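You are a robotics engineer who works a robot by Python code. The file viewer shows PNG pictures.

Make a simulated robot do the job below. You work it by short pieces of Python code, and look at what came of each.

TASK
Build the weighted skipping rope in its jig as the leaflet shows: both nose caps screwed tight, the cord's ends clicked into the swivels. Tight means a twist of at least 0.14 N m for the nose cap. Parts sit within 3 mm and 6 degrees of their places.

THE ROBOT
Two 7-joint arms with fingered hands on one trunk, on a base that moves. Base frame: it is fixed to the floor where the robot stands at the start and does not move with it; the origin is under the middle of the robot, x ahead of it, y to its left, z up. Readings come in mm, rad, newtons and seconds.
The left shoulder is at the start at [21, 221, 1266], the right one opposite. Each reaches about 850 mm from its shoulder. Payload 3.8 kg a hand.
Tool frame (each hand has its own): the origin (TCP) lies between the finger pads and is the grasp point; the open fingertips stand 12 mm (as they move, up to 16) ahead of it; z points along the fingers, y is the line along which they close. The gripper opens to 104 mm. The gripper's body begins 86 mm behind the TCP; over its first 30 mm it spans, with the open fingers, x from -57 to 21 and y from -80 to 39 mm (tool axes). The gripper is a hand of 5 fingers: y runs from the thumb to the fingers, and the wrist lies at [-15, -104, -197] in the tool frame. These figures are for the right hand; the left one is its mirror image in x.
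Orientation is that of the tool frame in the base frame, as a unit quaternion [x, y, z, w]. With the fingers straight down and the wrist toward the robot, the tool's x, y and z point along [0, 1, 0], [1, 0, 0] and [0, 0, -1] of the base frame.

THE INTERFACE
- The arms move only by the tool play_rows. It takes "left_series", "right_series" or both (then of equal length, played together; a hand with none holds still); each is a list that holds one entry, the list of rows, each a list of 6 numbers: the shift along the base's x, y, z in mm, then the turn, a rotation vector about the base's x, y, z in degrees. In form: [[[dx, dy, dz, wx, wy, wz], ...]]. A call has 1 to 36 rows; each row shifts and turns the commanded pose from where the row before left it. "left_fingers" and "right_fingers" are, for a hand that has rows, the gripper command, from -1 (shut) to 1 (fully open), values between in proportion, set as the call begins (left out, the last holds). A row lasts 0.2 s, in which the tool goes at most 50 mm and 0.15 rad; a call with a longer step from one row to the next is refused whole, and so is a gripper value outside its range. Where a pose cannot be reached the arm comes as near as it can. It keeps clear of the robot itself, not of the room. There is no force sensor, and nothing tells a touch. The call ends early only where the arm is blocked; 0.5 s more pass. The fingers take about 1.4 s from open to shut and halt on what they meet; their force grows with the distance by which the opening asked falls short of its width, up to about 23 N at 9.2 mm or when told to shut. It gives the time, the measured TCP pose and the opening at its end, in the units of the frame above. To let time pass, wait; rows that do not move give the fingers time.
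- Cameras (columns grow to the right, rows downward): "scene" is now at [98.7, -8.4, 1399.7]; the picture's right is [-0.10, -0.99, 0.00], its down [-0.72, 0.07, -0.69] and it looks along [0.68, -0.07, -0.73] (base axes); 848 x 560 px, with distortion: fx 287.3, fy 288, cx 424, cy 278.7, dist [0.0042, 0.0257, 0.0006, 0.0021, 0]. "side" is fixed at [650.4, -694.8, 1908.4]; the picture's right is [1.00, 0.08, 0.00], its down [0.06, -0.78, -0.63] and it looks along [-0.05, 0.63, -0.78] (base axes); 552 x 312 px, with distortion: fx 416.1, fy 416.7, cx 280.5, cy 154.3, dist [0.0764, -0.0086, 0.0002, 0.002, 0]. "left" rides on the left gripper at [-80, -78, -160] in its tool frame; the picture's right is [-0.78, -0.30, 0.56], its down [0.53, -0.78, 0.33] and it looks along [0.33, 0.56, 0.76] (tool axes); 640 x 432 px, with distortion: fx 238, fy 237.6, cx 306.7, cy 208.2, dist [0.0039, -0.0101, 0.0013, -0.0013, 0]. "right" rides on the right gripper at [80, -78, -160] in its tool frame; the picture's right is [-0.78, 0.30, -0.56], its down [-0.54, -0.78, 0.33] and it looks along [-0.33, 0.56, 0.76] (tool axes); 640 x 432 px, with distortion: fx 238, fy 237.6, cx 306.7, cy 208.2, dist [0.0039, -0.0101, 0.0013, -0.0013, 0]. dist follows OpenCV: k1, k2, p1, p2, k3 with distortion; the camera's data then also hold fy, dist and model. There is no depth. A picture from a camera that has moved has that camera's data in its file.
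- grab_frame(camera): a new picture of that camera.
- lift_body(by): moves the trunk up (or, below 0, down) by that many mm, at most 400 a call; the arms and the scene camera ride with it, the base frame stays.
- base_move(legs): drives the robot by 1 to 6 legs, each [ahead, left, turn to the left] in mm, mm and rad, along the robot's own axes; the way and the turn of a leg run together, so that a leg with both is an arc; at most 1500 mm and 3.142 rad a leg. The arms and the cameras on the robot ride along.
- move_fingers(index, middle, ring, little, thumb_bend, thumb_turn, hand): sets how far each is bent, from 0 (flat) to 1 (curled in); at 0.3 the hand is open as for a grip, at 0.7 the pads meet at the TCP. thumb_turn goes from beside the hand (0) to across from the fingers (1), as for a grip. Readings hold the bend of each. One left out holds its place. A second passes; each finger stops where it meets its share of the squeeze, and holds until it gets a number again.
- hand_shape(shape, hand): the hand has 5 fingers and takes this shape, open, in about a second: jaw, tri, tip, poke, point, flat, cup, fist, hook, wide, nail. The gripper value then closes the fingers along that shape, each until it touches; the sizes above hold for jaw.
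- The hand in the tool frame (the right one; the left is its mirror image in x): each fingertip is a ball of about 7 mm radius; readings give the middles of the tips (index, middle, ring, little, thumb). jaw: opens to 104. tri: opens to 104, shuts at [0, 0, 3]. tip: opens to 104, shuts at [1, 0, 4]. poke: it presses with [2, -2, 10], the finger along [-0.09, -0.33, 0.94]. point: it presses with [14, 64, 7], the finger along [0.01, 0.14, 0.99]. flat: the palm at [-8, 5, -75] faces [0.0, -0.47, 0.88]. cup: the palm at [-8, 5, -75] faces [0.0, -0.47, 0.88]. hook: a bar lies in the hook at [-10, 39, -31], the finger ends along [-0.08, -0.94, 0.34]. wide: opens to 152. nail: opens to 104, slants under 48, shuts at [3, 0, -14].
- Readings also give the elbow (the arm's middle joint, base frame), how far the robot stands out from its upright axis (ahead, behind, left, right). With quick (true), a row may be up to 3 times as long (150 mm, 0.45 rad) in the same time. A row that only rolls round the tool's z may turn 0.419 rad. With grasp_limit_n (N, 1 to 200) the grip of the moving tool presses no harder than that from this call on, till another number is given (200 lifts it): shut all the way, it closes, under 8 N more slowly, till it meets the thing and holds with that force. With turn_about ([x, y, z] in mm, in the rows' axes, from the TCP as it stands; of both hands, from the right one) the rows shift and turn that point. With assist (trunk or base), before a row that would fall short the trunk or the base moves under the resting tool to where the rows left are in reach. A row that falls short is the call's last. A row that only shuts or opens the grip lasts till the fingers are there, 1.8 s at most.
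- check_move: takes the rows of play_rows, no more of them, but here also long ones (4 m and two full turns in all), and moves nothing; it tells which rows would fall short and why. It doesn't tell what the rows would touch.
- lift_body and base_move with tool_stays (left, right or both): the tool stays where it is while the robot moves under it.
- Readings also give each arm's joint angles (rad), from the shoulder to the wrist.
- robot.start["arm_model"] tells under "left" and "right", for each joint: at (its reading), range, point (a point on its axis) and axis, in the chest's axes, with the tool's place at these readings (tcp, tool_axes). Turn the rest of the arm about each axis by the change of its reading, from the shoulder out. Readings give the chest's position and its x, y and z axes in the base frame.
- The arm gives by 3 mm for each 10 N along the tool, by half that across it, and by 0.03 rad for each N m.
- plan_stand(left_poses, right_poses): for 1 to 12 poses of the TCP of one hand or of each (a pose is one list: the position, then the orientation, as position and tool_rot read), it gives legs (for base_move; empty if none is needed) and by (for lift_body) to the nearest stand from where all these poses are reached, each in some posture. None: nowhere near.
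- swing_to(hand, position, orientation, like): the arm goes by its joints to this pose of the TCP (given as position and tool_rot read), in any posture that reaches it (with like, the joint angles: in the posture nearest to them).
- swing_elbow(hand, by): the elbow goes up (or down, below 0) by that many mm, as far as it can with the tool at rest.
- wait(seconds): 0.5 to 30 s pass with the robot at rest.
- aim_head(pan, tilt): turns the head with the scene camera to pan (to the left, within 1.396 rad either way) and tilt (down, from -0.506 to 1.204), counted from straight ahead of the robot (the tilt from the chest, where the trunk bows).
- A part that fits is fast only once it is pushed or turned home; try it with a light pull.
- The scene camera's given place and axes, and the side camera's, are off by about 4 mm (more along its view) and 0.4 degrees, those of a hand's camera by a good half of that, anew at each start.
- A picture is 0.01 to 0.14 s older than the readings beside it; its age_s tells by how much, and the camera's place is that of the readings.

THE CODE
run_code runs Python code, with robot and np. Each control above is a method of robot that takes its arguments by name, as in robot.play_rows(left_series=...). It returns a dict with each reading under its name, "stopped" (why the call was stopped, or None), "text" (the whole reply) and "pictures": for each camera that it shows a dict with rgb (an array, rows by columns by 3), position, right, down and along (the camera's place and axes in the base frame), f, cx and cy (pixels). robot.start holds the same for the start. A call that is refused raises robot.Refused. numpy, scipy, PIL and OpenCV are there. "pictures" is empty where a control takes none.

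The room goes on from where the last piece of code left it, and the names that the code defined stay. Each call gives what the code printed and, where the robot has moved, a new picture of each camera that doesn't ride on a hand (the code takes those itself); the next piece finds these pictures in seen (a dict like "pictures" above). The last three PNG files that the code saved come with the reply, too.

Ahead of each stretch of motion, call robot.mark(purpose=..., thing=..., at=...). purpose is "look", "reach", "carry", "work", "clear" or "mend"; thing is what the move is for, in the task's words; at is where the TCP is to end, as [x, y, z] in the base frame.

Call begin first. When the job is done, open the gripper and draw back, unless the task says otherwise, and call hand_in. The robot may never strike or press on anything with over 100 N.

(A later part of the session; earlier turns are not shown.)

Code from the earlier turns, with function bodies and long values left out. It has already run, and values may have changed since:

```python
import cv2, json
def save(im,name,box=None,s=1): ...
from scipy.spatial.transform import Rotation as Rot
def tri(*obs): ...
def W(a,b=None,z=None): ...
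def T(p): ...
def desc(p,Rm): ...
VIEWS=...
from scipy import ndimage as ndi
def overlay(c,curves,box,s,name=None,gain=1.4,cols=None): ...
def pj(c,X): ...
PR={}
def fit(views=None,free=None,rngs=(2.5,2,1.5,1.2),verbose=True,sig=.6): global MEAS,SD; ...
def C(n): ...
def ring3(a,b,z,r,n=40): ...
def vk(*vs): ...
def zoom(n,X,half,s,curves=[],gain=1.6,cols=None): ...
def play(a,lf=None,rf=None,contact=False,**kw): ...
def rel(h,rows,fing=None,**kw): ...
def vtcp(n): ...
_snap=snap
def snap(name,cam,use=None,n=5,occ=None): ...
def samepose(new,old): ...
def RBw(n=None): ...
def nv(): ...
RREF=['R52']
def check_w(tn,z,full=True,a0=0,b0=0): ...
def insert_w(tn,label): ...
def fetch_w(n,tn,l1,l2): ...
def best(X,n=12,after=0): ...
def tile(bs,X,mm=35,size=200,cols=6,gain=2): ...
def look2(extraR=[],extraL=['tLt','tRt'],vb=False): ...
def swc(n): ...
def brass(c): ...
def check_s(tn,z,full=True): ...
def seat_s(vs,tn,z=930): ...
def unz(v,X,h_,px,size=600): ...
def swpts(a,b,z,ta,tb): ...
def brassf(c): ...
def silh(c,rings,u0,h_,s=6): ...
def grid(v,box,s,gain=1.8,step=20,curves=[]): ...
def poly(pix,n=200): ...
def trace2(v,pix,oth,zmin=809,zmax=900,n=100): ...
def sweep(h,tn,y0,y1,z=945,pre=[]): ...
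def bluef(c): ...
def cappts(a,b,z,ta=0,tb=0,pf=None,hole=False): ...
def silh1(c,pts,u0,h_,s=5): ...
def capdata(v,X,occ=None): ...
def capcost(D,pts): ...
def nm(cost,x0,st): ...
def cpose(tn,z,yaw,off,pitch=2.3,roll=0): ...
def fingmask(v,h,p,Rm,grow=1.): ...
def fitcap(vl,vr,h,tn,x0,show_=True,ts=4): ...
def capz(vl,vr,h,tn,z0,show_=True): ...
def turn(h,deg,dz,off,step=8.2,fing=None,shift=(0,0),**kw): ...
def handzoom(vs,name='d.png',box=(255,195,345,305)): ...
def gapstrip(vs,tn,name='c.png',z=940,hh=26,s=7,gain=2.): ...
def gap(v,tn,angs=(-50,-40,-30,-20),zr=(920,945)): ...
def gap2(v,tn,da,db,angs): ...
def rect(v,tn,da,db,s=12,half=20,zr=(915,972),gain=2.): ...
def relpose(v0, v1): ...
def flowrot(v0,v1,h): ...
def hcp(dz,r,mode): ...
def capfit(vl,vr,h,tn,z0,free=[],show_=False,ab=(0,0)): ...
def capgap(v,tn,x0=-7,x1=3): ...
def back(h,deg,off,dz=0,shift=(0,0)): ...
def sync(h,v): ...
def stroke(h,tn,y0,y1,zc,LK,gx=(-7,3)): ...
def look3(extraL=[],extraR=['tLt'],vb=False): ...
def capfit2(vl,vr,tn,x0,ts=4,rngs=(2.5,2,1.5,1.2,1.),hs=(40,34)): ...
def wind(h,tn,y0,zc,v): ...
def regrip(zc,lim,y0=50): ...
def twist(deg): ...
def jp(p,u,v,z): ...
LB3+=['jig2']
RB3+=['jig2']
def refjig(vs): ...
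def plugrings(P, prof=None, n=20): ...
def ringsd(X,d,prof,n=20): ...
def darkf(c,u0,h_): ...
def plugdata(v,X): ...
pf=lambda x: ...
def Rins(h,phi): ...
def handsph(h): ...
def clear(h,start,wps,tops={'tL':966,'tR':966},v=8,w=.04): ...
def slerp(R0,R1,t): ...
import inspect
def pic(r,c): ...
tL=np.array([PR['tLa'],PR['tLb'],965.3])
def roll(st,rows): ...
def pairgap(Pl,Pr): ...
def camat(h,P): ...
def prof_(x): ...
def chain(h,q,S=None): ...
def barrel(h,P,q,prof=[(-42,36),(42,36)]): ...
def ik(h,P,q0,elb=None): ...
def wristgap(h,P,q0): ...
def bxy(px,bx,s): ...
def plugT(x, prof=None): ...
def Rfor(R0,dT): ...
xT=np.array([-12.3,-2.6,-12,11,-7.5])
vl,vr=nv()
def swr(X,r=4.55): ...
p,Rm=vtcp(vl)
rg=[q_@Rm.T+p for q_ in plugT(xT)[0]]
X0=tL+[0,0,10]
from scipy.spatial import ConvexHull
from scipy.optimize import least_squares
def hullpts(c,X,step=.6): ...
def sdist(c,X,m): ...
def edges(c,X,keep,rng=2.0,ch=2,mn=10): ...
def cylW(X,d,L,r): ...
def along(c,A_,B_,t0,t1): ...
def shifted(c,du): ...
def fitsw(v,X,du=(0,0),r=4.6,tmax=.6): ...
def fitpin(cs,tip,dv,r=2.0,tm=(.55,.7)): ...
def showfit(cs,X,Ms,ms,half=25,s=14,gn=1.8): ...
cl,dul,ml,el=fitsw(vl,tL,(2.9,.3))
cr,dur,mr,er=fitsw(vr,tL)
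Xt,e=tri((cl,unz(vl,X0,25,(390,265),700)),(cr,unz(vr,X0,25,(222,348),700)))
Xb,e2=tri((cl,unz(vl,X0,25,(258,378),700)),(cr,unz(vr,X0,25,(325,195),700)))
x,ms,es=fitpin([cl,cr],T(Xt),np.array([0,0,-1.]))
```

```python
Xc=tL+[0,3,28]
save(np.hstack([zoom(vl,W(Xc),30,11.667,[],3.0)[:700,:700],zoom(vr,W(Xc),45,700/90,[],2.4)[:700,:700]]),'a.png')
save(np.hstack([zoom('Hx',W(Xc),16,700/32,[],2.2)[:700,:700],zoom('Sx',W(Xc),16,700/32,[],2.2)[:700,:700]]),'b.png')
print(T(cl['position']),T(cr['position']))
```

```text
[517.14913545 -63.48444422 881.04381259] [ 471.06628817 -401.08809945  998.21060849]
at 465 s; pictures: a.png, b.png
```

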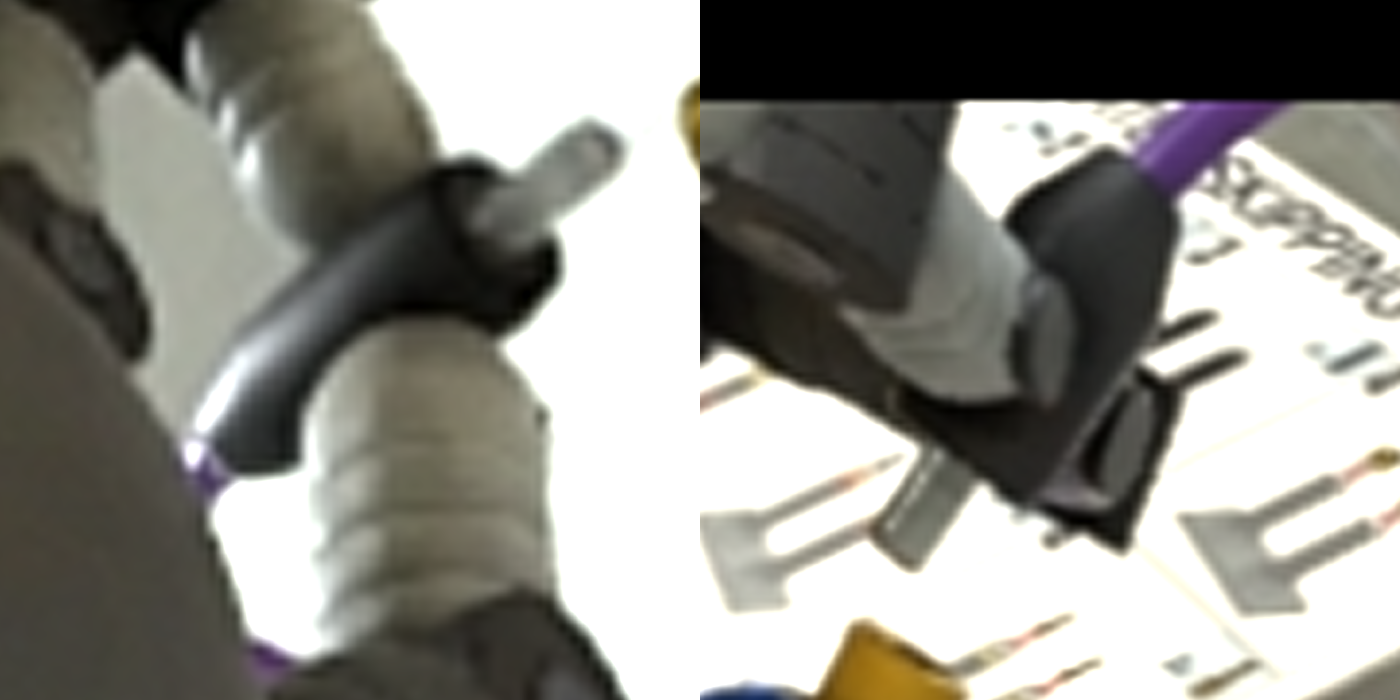

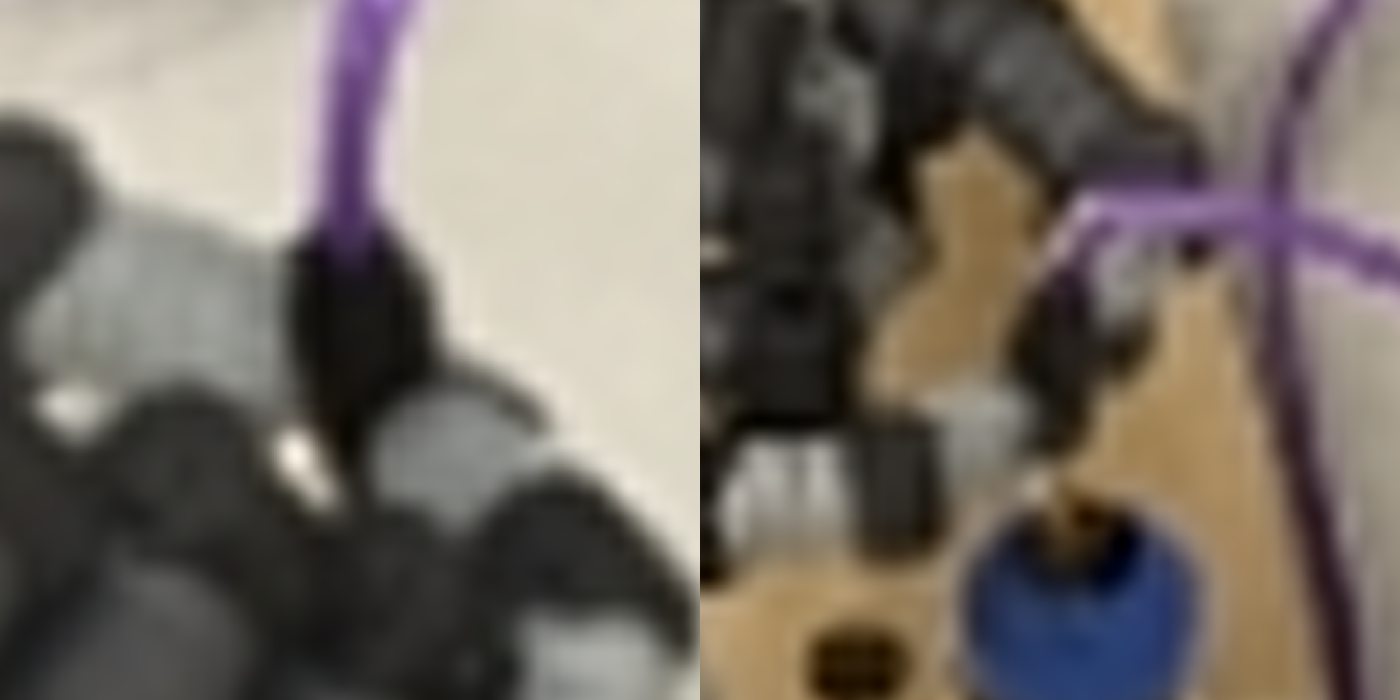

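```python
def plugM(x,pf=None):
    pf=pf or PFX;d=W([x[3],x[4],-1]);d/=np.linalg.norm(d);Xw=W(x[:3])
    return cylW(Xw,d,pf['L']+1,pf['rp']),np.vstack(ringsd(Xw-pf['L']*d,d,[(0,pf['r']-.4),(-.8,pf['r']),(-pf['l1'],pf['r']),(-pf['l2'],pf['rt'])],32)),d
PFX=dict(L=10,rp=2.1,r=5.6,l1=19.4,l2=27,rt=3.5)
def roi(v,X,h_,boxes):
    B=[np.r_[unz(v,X,h_,b_[:2],700),unz(v,X,h_,b_[2:],700)] for b_ in boxes]
    return lambda P_:np.any([(P_[:,0]>b_[0])&(P_[:,0]<b_[2])&(P_[:,1]>b_[1])&(P_[:,1]<b_[3]) for b_ in B],0)
KL=roi(vl,Xc,30,[(170,270,300,435),(240,450,290,490),(515,245,580,325),(455,140,490,180)]);KR=roi(vr,Xc,45,[(295,140,410,215),(440,200,500,340)])
def fitplug(cs,x,Ks,tm=(.55,.7),shape=False):
    x=np.array(x[:5],float);ks=['L','r','l1','l2','rt'] if shape else []
    y=np.r_[x,[PFX[k] for k in ks]];pf=lambda y:{**PFX,**dict(zip(ks,y[5:]))}
    for rng in(3,2,1.5,1.2,1.2):
        Mp,Mb,d=plugM(y,pf(y))
        mp=[edges(c,Mp,along(c,W(y[:3]),W(y[:3])-10*d,-2,t_),min(rng,1.5)) for c,t_ in zip(cs,tm)];mb=[edges(c,Mb,K,rng,mn=6) for c,K in zip(cs,Ks)]
        def f(y):
            Mp,Mb,d=plugM(y,pf(y));return np.concatenate([sdist(c,Mp,m) for c,m in zip(cs,mp)]+[sdist(c,Mb,m) for c,m in zip(cs,mb)]+[.5*(y[5:]-[PFX[k] for k in ks])])
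        y=least_squares(f,y,loss='soft_l1',f_scale=.2).x
    print('res',np.abs(f(y)).mean().round(2),[len(m) for m in mp+mb],{k:round(v_,2) for k,v_ in pf(y).items()})
    return y[:5],pf(y),[[a_,b_] for a_,b_ in zip(mp,mb)]
x0=np.r_[x[:3],-.15,-.25]
for sh in(False,True):
    y,pf,ms=fitplug([cl,cr],x0,[KL,KR],shape=sh);print((y[:3]-tL).round(2),np.degrees(np.arctan(y[3:5])).round(1))
save(showfit([cl,cr],Xc-[0,0,3],plugM(y,pf)[:2],ms,35,10,2.2),'a.png')
p,Rm=vtcp(vl);dW=plugM(y,pf)[2];print('d tool',(dW@Rm).round(3))
```

```text
res 0.26 [33, 50, 39, 61] {'L': 10, 'rp': 2.1, 'r': 5.6, 'l1': 19.4, 'l2': 27, 'rt': 3.5}
[-4.43  0.68  6.4 ] [-5.9 -3. ]
res 0.23 [35, 49, 30, 59] {'L': np.float64(9.69), 'rp': 2.1, 'r': np.float64(5.85), 'l1': np.float64(22.53), 'l2': np.float64(29.78), 'rt': np.float64(3.62)}
[-4.73 -0.04  6.53] [-12.4 -17.9]
d tool [-0.97   0.225 -0.096]
at 465 s; pictures: a.png
```

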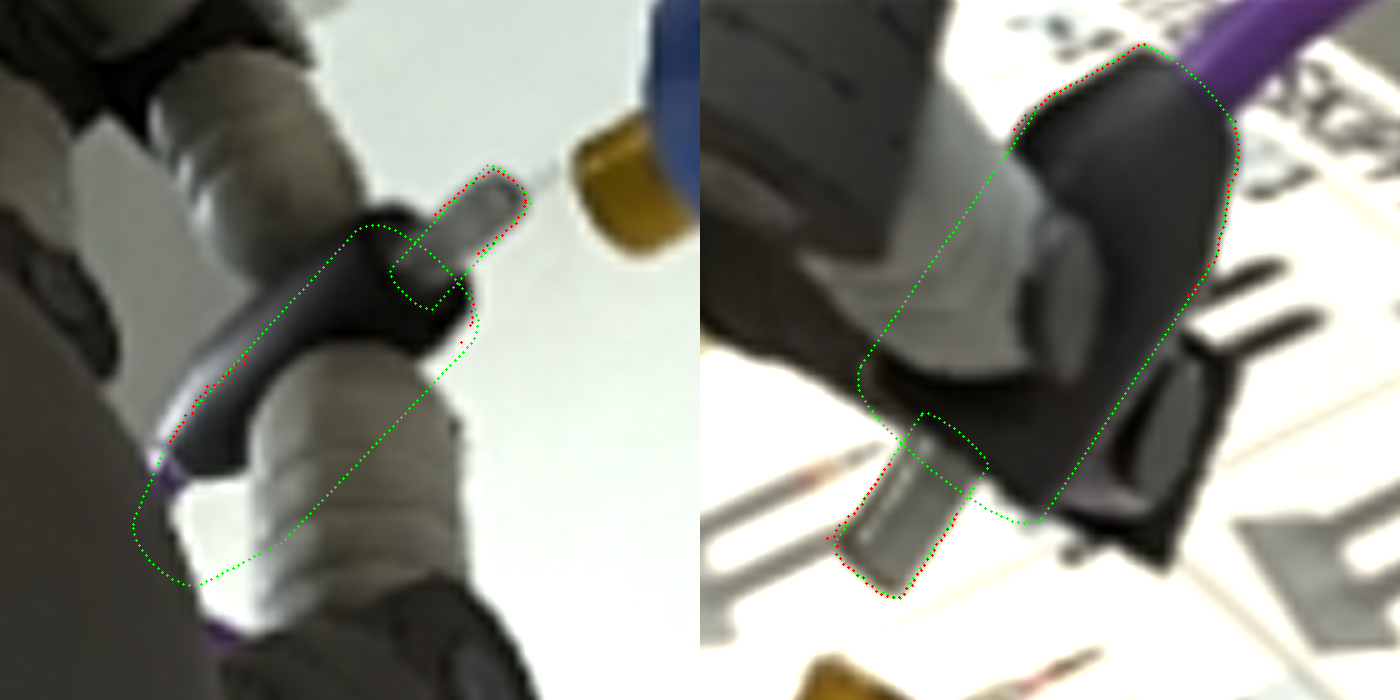

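```python
x0=np.r_[tL+[-4.4,.7,6.4],-.09,-.04]
y,pf,ms=fitplug([cl,cr],x0,[KL,KR],shape=False);print((y[:3]-tL).round(2),np.degrees(np.arctan(y[3:5])).round(1))
im1=showfit([cl,cr],Xc-[0,0,3],plugM(y,pf)[:2],ms,35,10,2.2)
y,pf,ms=fitplug([cl,cr],y,[KL,KR],shape=True);print((y[:3]-tL).round(2),np.degrees(np.arctan(y[3:5])).round(1))
save(np.vstack([im1,showfit([cl,cr],Xc-[0,0,3],plugM(y,pf)[:2],ms,35,10,2.2)]),'a.png')
dW=plugM(y,pf)[2];print('d tool',(dW@Rm).round(3))
```

```text
res 0.26 [33, 49, 39, 61] {'L': 10, 'rp': 2.1, 'r': 5.6, 'l1': 19.4, 'l2': 27, 'rt': 3.5}
[-4.43  0.7   6.4 ] [-5.9 -3. ]
res 0.18 [34, 49, 39, 61] {'L': np.float64(10.11), 'rp': 2.1, 'r': np.float64(5.74), 'l1': np.float64(20.38), 'l2': np.float64(27.43), 'rt': np.float64(3.29)}
[-4.47  0.72  6.11] [-6.1 -3.3]
d tool [-0.977 -0.017 -0.214]
at 465 s; pictures: a.png
```

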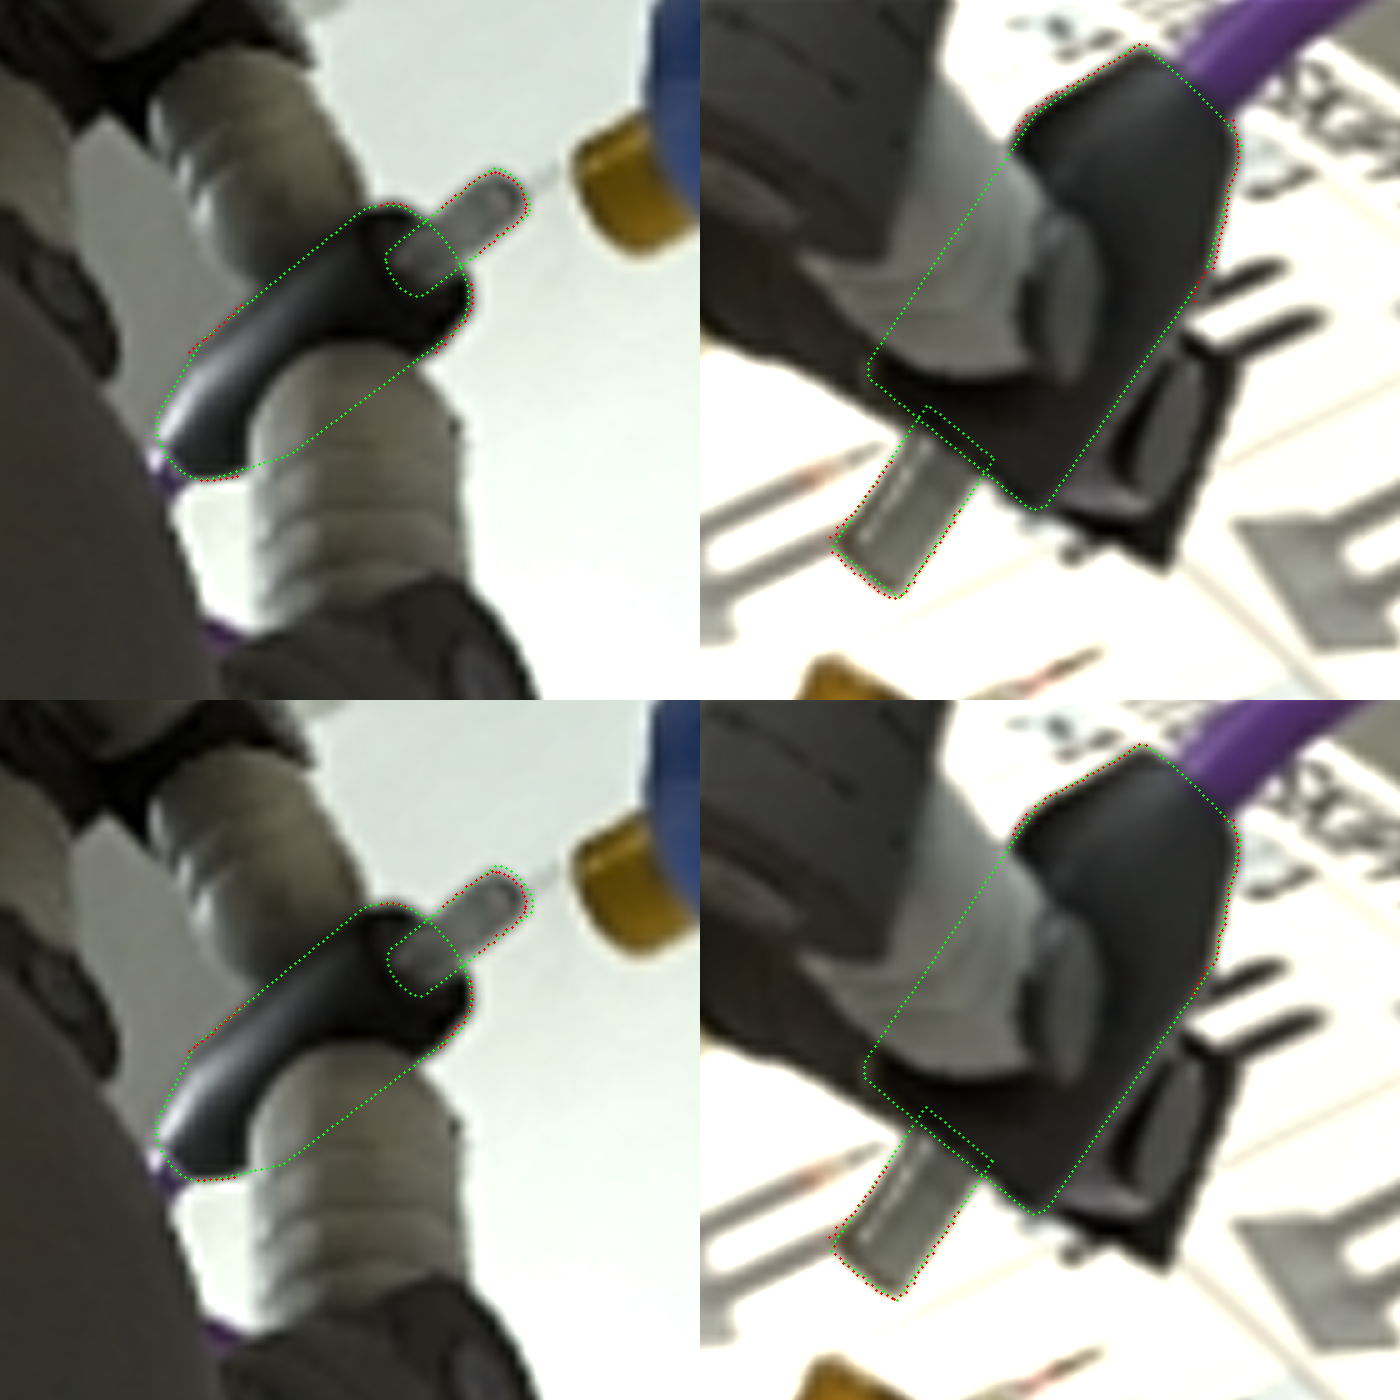

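```python
PFX.update(L=10.0,r=5.7,l1=20.2,l2=27.3,rt=3.3)
def steer(h,v,y,goal,n=3,frac=1.):
    # rows that turn the held plug upright and put its tip at goal (table frame)
    p,Rm=vtcp(v);d=W([y[3],y[4],-1]);d/=np.linalg.norm(d);rv=Rot.from_matrix(Rfor(np.eye(3),d)).as_rotvec()*frac
    dp=W(goal)+Rot.from_rotvec(rv).apply(p-W(y[:3]))-p;w_=np.ones(n)/n
    print('shift',T(dp).round(1),'turn',T(np.degrees(rv)).round(1))
    return [np.r_[dp*k,np.degrees(rv)*k].round(4).tolist() for k in w_]
def toolplug(v,du,y):
    # plug in the tool frame, with the view's image shift allowed for
    c=C(v);p,Rm=vtcp(v);Xw=W(y[:3]);z=(Xw-c['position'])@c['along'];Xw=Xw+(np.array(c['right'])*du[0]+np.array(c['down'])*du[1])*z/c['f']
    d=W([y[3],y[4],-1]);return (Xw-p)@Rm,d@Rm/np.linalg.norm(d)
TP=toolplug(vl,dul,y);print(TP)
def bodykeep(c,y,segs):
    # segs: (side,t0,t1) along the plug from tip (0) to tail (1)
    d=plugM(y)[2];a_,b_=pj(c,np.array([W(y[:3]),W(y[:3])-37.3*d]));e=b_-a_
    def K(P_):
        t=(P_-a_)@e/(e@e);s=np.sign((P_-a_)@[-e[1],e[0]]);return np.any([(s==sd)&(t>t0)&(t<t1) for sd,t0,t1 in segs],0)
    return K
for c,m in zip((cl,cr),ms):
    d=plugM(y)[2];a_,b_=pj(c,np.array([W(y[:3]),W(y[:3])-37.3*d]));e=b_-a_;t=(m[1]-a_)@e/(e@e);s=np.sign((m[1]-a_)@[-e[1],e[0]]);print([np.sort(t[s==k]).round(2).tolist() for k in(1,-1)])
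rows=steer('left',vl,y,tL+[0,0,2.5],3)
robot.mark(purpose='carry',thing="cord's end",at=(vtcp(vl)[0]+np.sum(rows,0)[:3]).round(1).tolist())
r=play({'left':rows})
vl,vr=nv();_snap(vl,'left',[],6);_snap(vr,'right',RB3,6);samepose(vr,RREF[0]);print(r['time'],r['left_fingertips'])
save(np.hstack([zoom(v,W(tL+[0,0,12]),35,10,[],2.0) for v in(vl,vr)]),'a.png')
```

```text
(array([-24.17031008,  -2.79048605, -17.47502685]), array([-0.9766663, -0.0168892, -0.2140974]))
[[0.23, 0.24, 0.25, 0.26, 0.27, 0.69, 0.71, 0.72, 0.74, 0.75, 0.76, 0.78, 0.79, 0.81, 0.82, 0.84, 0.85, 0.87], [0.22, 0.22, 0.23, 0.24, 0.25, 0.26, 0.28, 0.29, 0.31, 0.32, 0.33, 0.35, 0.36, 0.38, 0.97, 0.98, 0.99, 1.01, 1.02, 1.03, 1.04]]
[[0.72, 0.73, 0.74, 0.75, 0.76, 0.77, 0.78, 0.79, 0.8, 0.81, 0.82, 0.83, 0.84, 0.85, 0.86, 0.87, 0.88, 0.89, 0.9, 0.91, 0.92, 0.93, 0.94, 0.95, 0.96, 0.97, 0.97, 0.98, 0.99, 0.99, 1.0, 1.0, 1.01], [0.78, 0.79, 0.8, 0.81, 0.82, 0.83, 0.84, 0.85, 0.86, 0.87, 0.88, 0.88, 0.89, 0.9, 0.91, 0.92, 0.93, 0.94, 0.95, 0.96, 0.97, 0.98, 0.99, 1.0, 1.01, 1.02, 1.03, 1.03]]
shift [ 1.7 -2.2 -3.2] turn [ 3.3 -6.1  0. ]
left 200 cam-tcp [ 567.6 -215.1  994.6 -138.3    0.8  102.6] read [ 567.2 -212.8  994.9 -138.2    0.8  102.7] open 7.2 q [1.316, 0.827, -2.161, 1.796, -2.402, -0.927, 1.721] elbow [ 404.  218. 1189.]
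   err [ 2.3  0.3 -1. ] [ 0.   0.  -0.5]
465.8 [[-4.6, 10.2, -13.9], [8.4, -1.9, -58.9], [25.4, -4.1, -65.4], [36.9, -5.4, -70.0], [-2.7, -12.0, -14.9]]
at 466 s; pictures: scene, side, a.png
```

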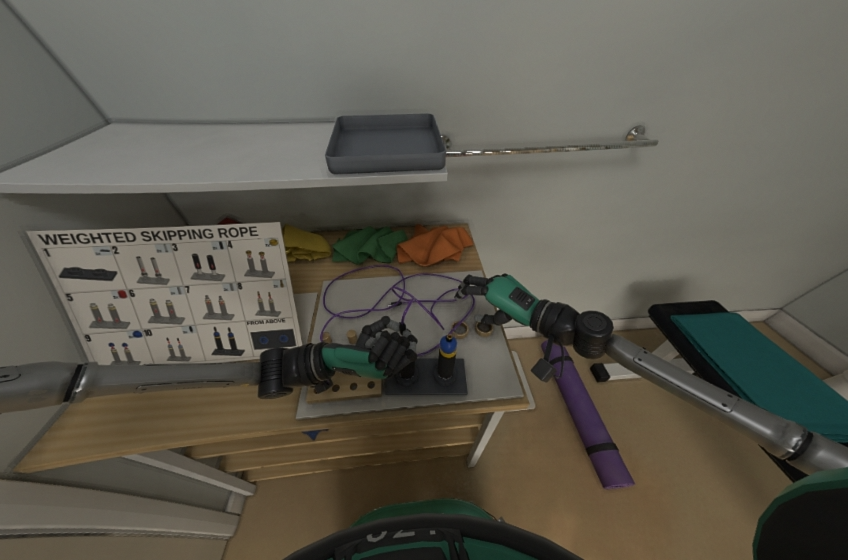

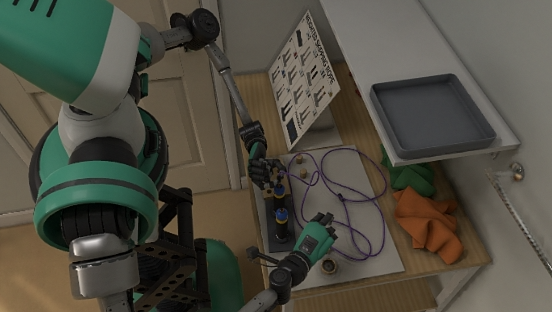

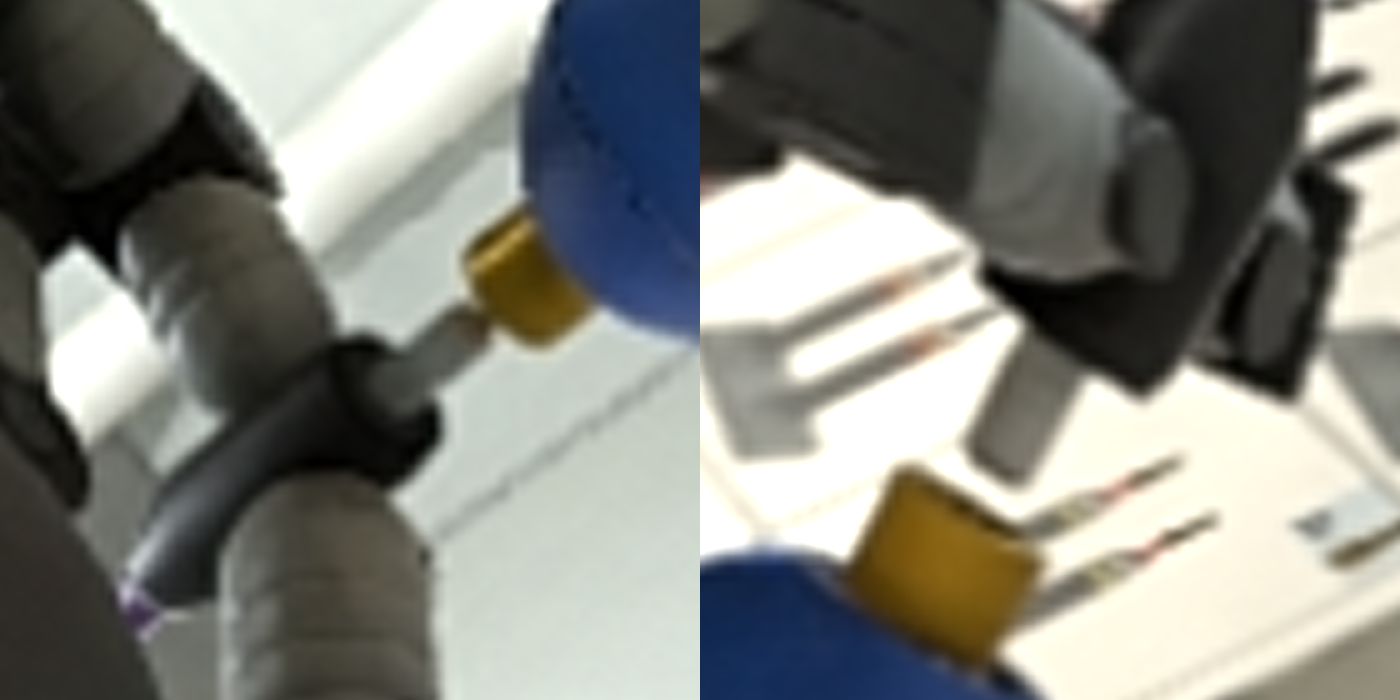

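```python
def measplug(vl,vr,Xs,TP,dus,segs,hv=0,tm=(.55,.7),tsw=.6):
    vs=(vl,vr);cs=[];du2=[];mw=[]
    for i,(v,du) in enumerate(zip(vs,dus)):
        c,du,m,e=fitsw(v,Xs,du,tmax=tsw);cs.append(c);du2.append(du);mw.append(m);print('swivel shift',du.round(2),round(e,2),len(m))
    v=vs[hv];c=C(v);p,Rm=vtcp(v);Xw=p+Rm@TP[0];z=(Xw-c['position'])@c['along'];Xw=Xw-(np.array(c['right'])*du2[hv][0]+np.array(c['down'])*du2[hv][1])*z/c['f'];d=T(Rm@TP[1])
    y=np.r_[T(Xw),d[:2]/-d[2]];print('predicted',(y[:3]-Xs).round(2),np.degrees(np.arctan(y[3:5])).round(1))
    y,pf,ms=fitplug(cs,y,[bodykeep(c,y,s) for c,s in zip(cs,segs)],tm=tm);print('tip',(y[:3]-Xs).round(2),'lean',np.degrees(np.arctan(y[3:5])).round(1))
    save(showfit(cs,Xs+[0,0,16],list(plugM(y)[:2])+[cylW(W(Xs),[0,0,1],7,4.6)],[m+[w_] for m,w_ in zip(ms,mw)],38,9,2.0),'a.png')
    return y,du2,cs
SEGL=[[(1,.23,.28),(1,.69,.87),(-1,.22,.38),(-1,.97,1.04)],[(1,.72,1.0),(-1,.8,1.02),(1,.26,.36)]]
du0=pj(C(vl),W(tL)[None])[0];du0=unz(vl,tL+[0,0,12],35,(505,297),700)-du0;print(du0)
y,dus,cs=measplug(vl,vr,tL,TP,[du0,dur],SEGL)
```

```text
[4.10114446 3.56501326]
swivel shift [4.74 3.17] 0.13 44
swivel shift [ 0.4  -0.31] 0.18 52
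predicted [-0.04  1.15  2.74] [ 0.3 -0.1]
res 0.21 [27, 48, 36, 68] {'L': 10.0, 'rp': 2.1, 'r': 5.7, 'l1': 20.2, 'l2': 27.3, 'rt': 3.3}
tip [-0.01  0.54  3.21] lean [0.4 0.8]
at 466 s; pictures: a.png
```

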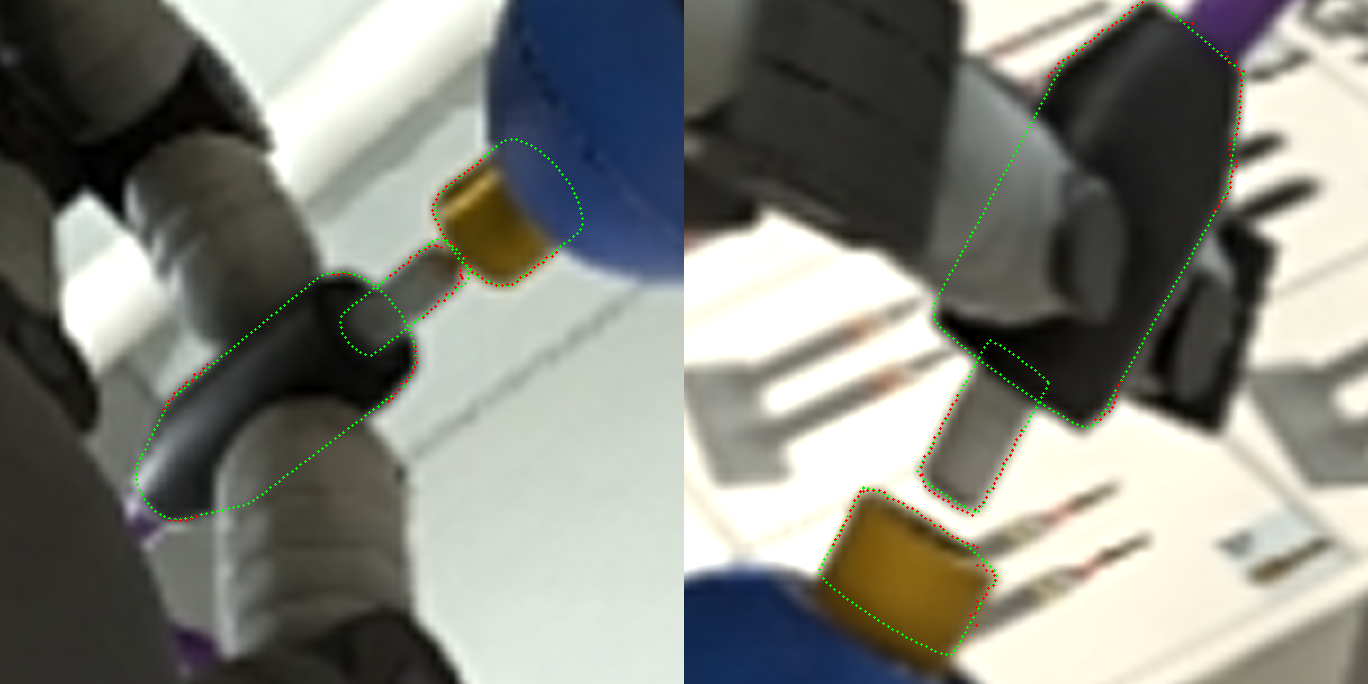

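```python
robot.mark(purpose='work',thing="cord's end",at=(vtcp(vl)[0]+[0,0,-14]).round(1).tolist())
TP=toolplug(vl,dus[0],y);vlp,vrp=vl,vr
r=rel('left',[[0,-.5,-2],[0,0,-2.5],[0,0,-2.5]],contact=True)
vl,vr=nv();_snap(vl,'left',[],5);_snap(vr,'right',RB3,5);samepose(vr,RREF[0]);print(r['time'],r['left_fingertips'])
save(np.hstack([zoom(v,W(tL+[0,0,8]),35,10,[],2.0) for v in(vl,vr)]),'a.png')
print(fitsw(vr,tL,dus[1])[1])
```

```text
left 201 cam-tcp [ 567.  -215.2  989.6 -138.4    0.9  102.7] read [ 566.3 -215.3  989.9 -138.2    0.7  102.6] open 7.2 q [1.302, 0.813, -2.159, 1.773, -2.4, -0.939, 1.717] elbow [ 402.  216. 1185.]
   err [1.6 0.5 1.3] [-0.1  0.  -0.6]
466.8 [[-4.0, 9.2, -14.3], [8.4, -1.9, -58.9], [25.4, -4.1, -65.4], [36.9, -5.4, -70.0], [-2.2, -11.9, -14.2]]
[1.72932004 1.66082026]
at 467 s; pictures: scene, side, a.png
```

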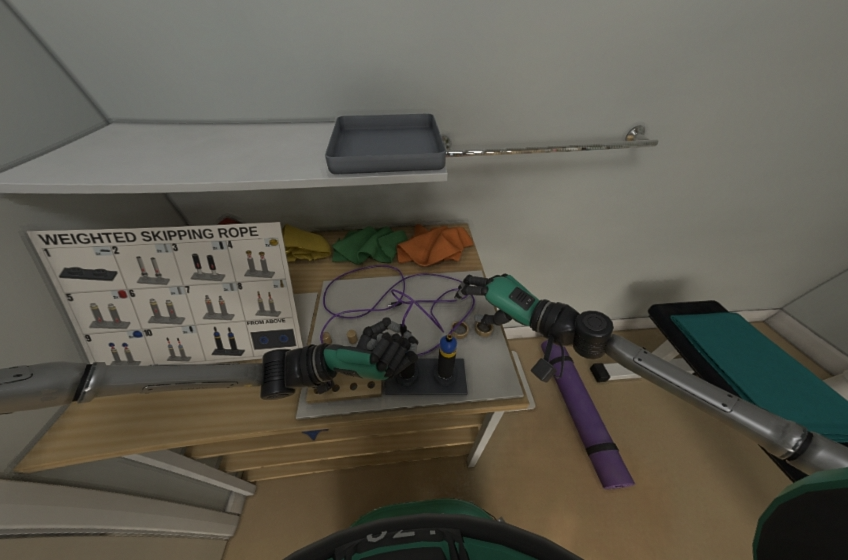

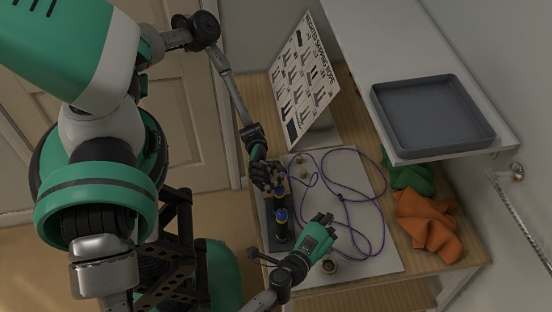

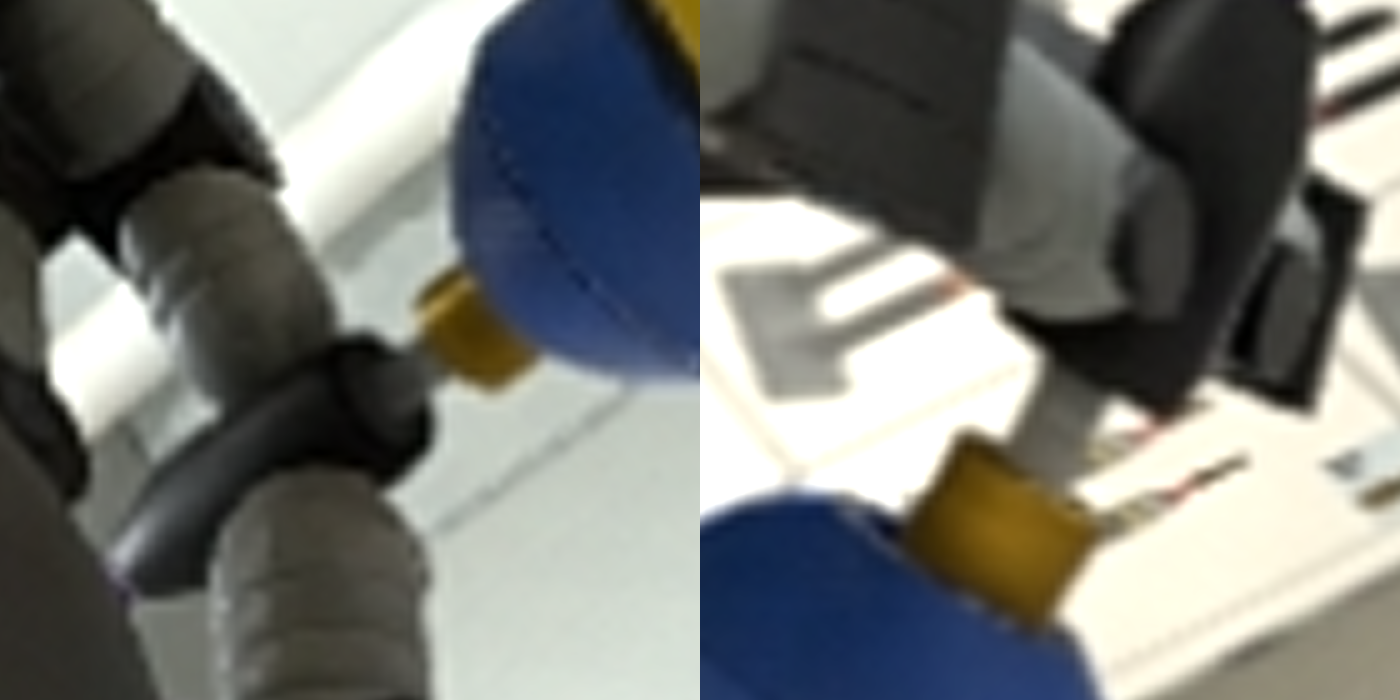

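```python
crr=shifted(C(vr),dus[1])
def compare(v0,v1,X,half=40,s=8.5,gn=1.8):
    return np.hstack([zoom(v,W(X),half,s,[],gn) for v in(v0,v1)])
save(np.vstack([compare(vrp,vr,tL+[0,0,5])]),'a.png')
a0=VIEWS[vrp][1]['rgb'].mean(2);a1=VIEWS[vr][1]['rgb'].mean(2)
def lk(a0,a1,u,h_):
    b0=a0[max(u[1]-h_,0):u[1]+h_,u[0]-h_:u[0]+h_].astype(np.float32);b1=a1[max(u[1]-h_,0):u[1]+h_,u[0]-h_:u[0]+h_].astype(np.float32)
    M=np.eye(2,3,dtype=np.float32);cv2.findTransformECC(b0,b1,M,cv2.MOTION_TRANSLATION,(3,100,1e-6),None,1);return M[:,2].round(2)
for nme,X,h_ in(('cap',tL+[0,0,-22],20),('right cap',[PR['tRa'],PR['tRb'],945],28),('leaflet',None,20),('tail',tL+[0,0,34],14)):
    u=pj(C(vr),W(X)[None])[0].round().astype(int) if X is not None else np.array([205,50]);print(nme,lk(a0,a1,u,h_))
J=np.array([pj(crr,W(tL+e)[None])[0]-pj(crr,W(tL)[None])[0] for e in np.eye(3)]);print(J.round(2))
b0=VIEWS[vlp][1]['rgb'].mean(2);b1=VIEWS[vl][1]['rgb'].mean(2);print('left: cap',lk(b0,b1,np.array([358,218]),20),'body',lk(b0,b1,np.array([305,246]),12))
cll=C(vl);print(np.array([pj(cll,W(tL+e)[None])[0]-pj(cll,W(tL)[None])[0] for e in np.eye(3)]).round(2))
```

```text
cap [0.14 0.21]
right cap [0.29 0.13]
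leaflet [0.07 0.11]
tail [-1.14  0.94]
[[ 1.51  0.88]
 [-0.55 -0.61]
 [ 0.7  -1.29]]
left: cap [-8.25  5.54] body [-0.35 -0.31]
[[ 0.95  1.  ]
 [-0.4   0.61]
 [-0.92  0.74]]
at 467 s; pictures: a.png
```

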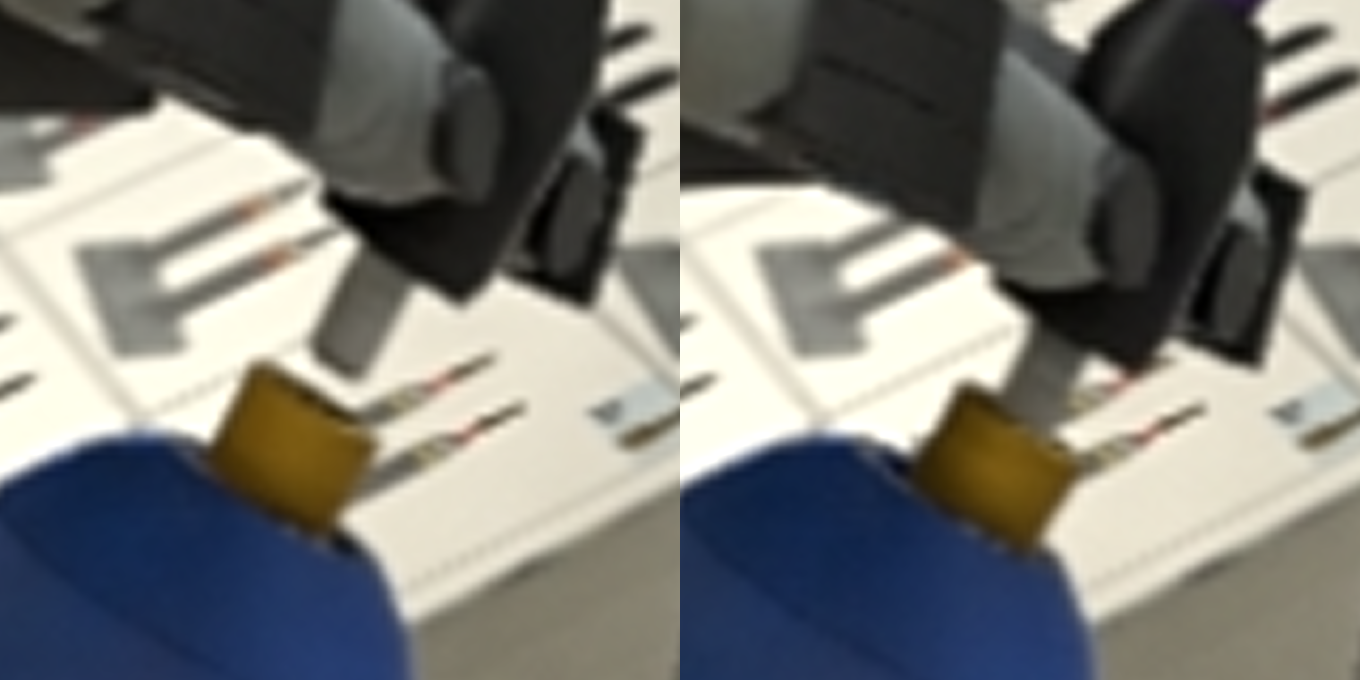

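```python
vlp,vrp=vl,vr
r=rel('left',[[-.6,1.2,-2],[-.1,.2,-3],[0,0,-3],[0,0,-2],[0,0,-1]],-1,contact=True,grasp_limit_n=14)
vl,vr=nv();_snap(vl,'left',[],5);_snap(vr,'right',RB3,5);samepose(vr,RREF[0]);print(r['time'],r['left_fingertips'])
save(np.hstack([zoom(v,W(tL+[0,0,6]),35,10,[],2.2) for v in(vl,vr)]),'a.png')
save(compare(vrp,vr,tL+[0,0,5]),'b.png')
```

```text
left 202 cam-tcp [ 566.1 -213.2  981.8 -138.3    0.8  103. ] read [ 563.2 -213.8  984.1 -138.4    0.9  103. ] open 5.8 q [1.286, 0.803, -2.161, 1.752, -2.403, -0.955, 1.71] elbow [ 404.  216. 1179.]
   err [1.5 1.2 4.5] [-0.3 -0.2 -0.5]
468.1 [[-2.4, 10.2, -13.0], [8.4, -1.9, -58.9], [25.4, -4.1, -65.4], [36.9, -5.4, -70.0], [-0.3, -11.8, -15.6]]
at 468 s; pictures: scene, side, a.png, b.png
```

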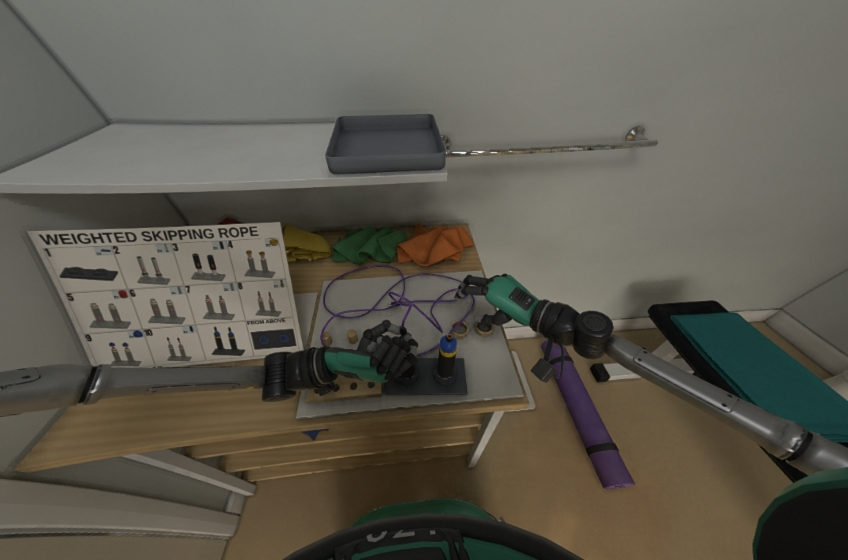

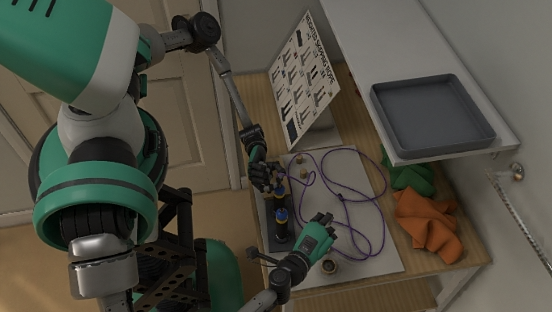

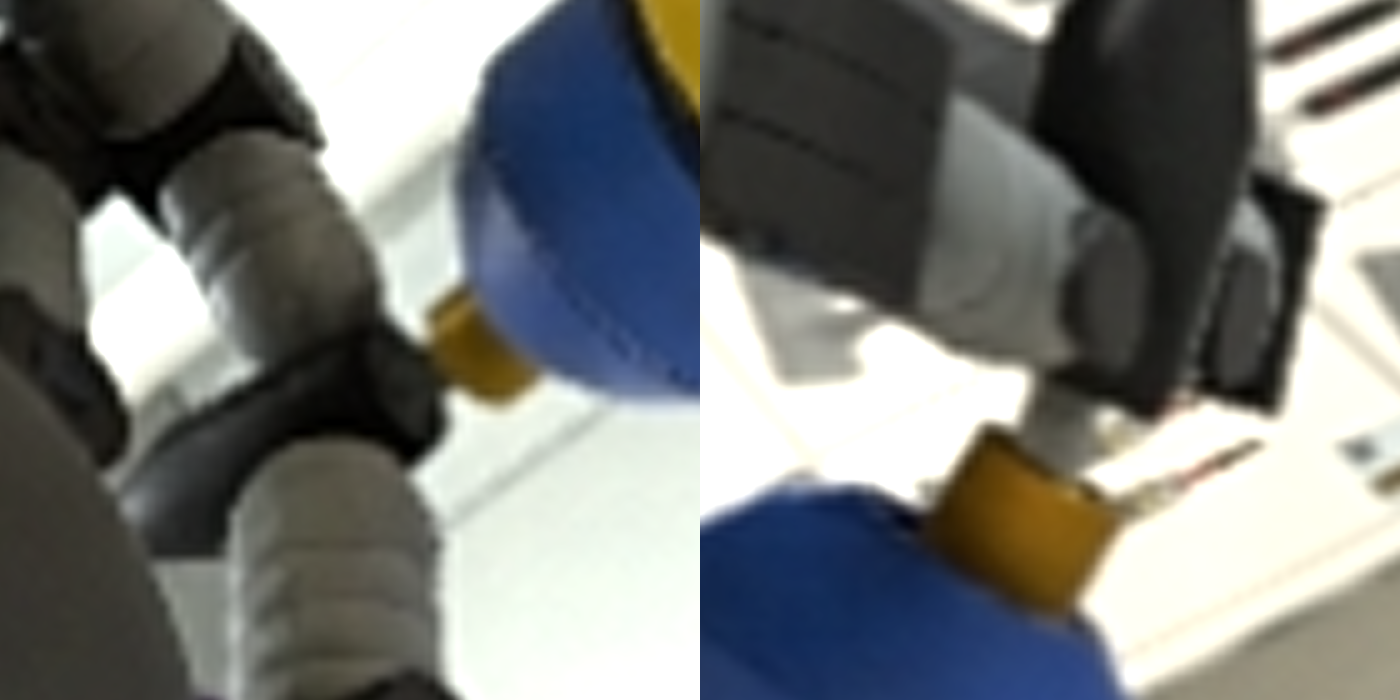

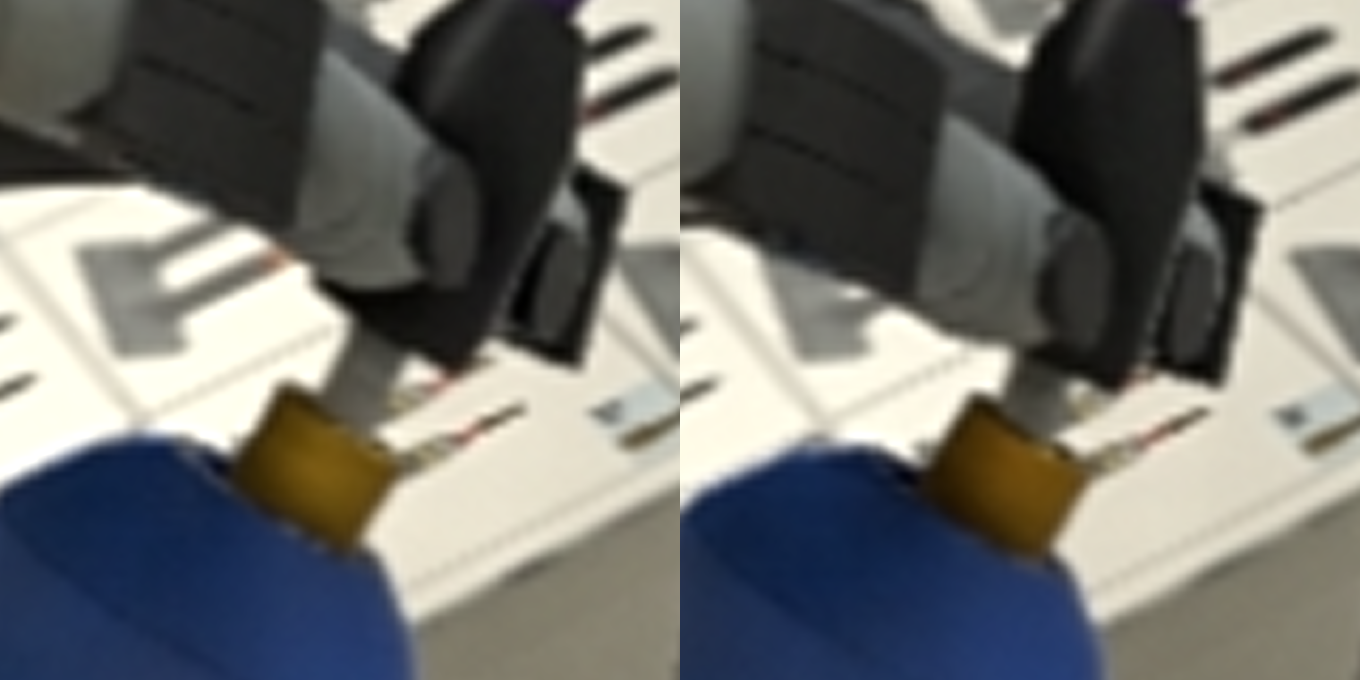

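```python
cr=shifted(C(vr),dus[1]+[.1,.1])
# left view: anchor on the cap outline as seen by the right camera
def capM(dx,top=957.3):
    return np.vstack([ring3(tL[0]+dx[0],tL[1]+dx[1],z_,r_,40) for z_,r_ in CAPP])
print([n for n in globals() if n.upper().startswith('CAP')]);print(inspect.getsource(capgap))
save(np.hstack([zoom(v,W(tL+[0,0,10]),h_,350/h_,[],gn)[:700,:700] for v,h_,gn in((vl,30,2.6),(vr,42,2.4))]),'a.png')
a1=VIEWS[vr][1]['rgb'].mean(2)
for nme,X,h_ in(('cap',tL+[0,0,-24],20),('right cap',[PR['tRa'],PR['tRb'],945],28),('leaflet',None,20)):
    u=pj(C(vr),W(X)[None])[0].round().astype(int) if X is not None else np.array([205,50]);print(nme,lk(a0,a1,u,h_))
```

```text
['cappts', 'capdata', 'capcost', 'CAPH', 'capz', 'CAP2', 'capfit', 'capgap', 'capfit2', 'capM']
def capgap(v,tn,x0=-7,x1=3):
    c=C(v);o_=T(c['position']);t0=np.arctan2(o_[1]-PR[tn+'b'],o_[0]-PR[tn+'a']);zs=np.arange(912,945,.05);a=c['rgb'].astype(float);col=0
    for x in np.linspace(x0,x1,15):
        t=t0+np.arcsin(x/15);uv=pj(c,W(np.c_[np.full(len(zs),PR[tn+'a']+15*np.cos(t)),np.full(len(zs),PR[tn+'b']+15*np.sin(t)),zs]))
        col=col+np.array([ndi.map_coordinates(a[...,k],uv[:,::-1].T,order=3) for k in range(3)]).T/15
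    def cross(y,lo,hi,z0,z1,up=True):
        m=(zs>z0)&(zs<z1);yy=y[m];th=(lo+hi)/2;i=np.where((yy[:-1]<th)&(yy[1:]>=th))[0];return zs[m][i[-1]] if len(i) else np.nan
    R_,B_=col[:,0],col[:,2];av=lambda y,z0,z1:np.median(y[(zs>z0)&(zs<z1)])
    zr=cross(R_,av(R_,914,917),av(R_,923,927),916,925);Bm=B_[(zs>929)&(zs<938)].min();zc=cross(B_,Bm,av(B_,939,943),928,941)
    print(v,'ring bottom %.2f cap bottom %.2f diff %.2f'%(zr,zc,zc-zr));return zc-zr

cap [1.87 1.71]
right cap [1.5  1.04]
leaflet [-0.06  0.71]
at 468 s; pictures: a.png
```

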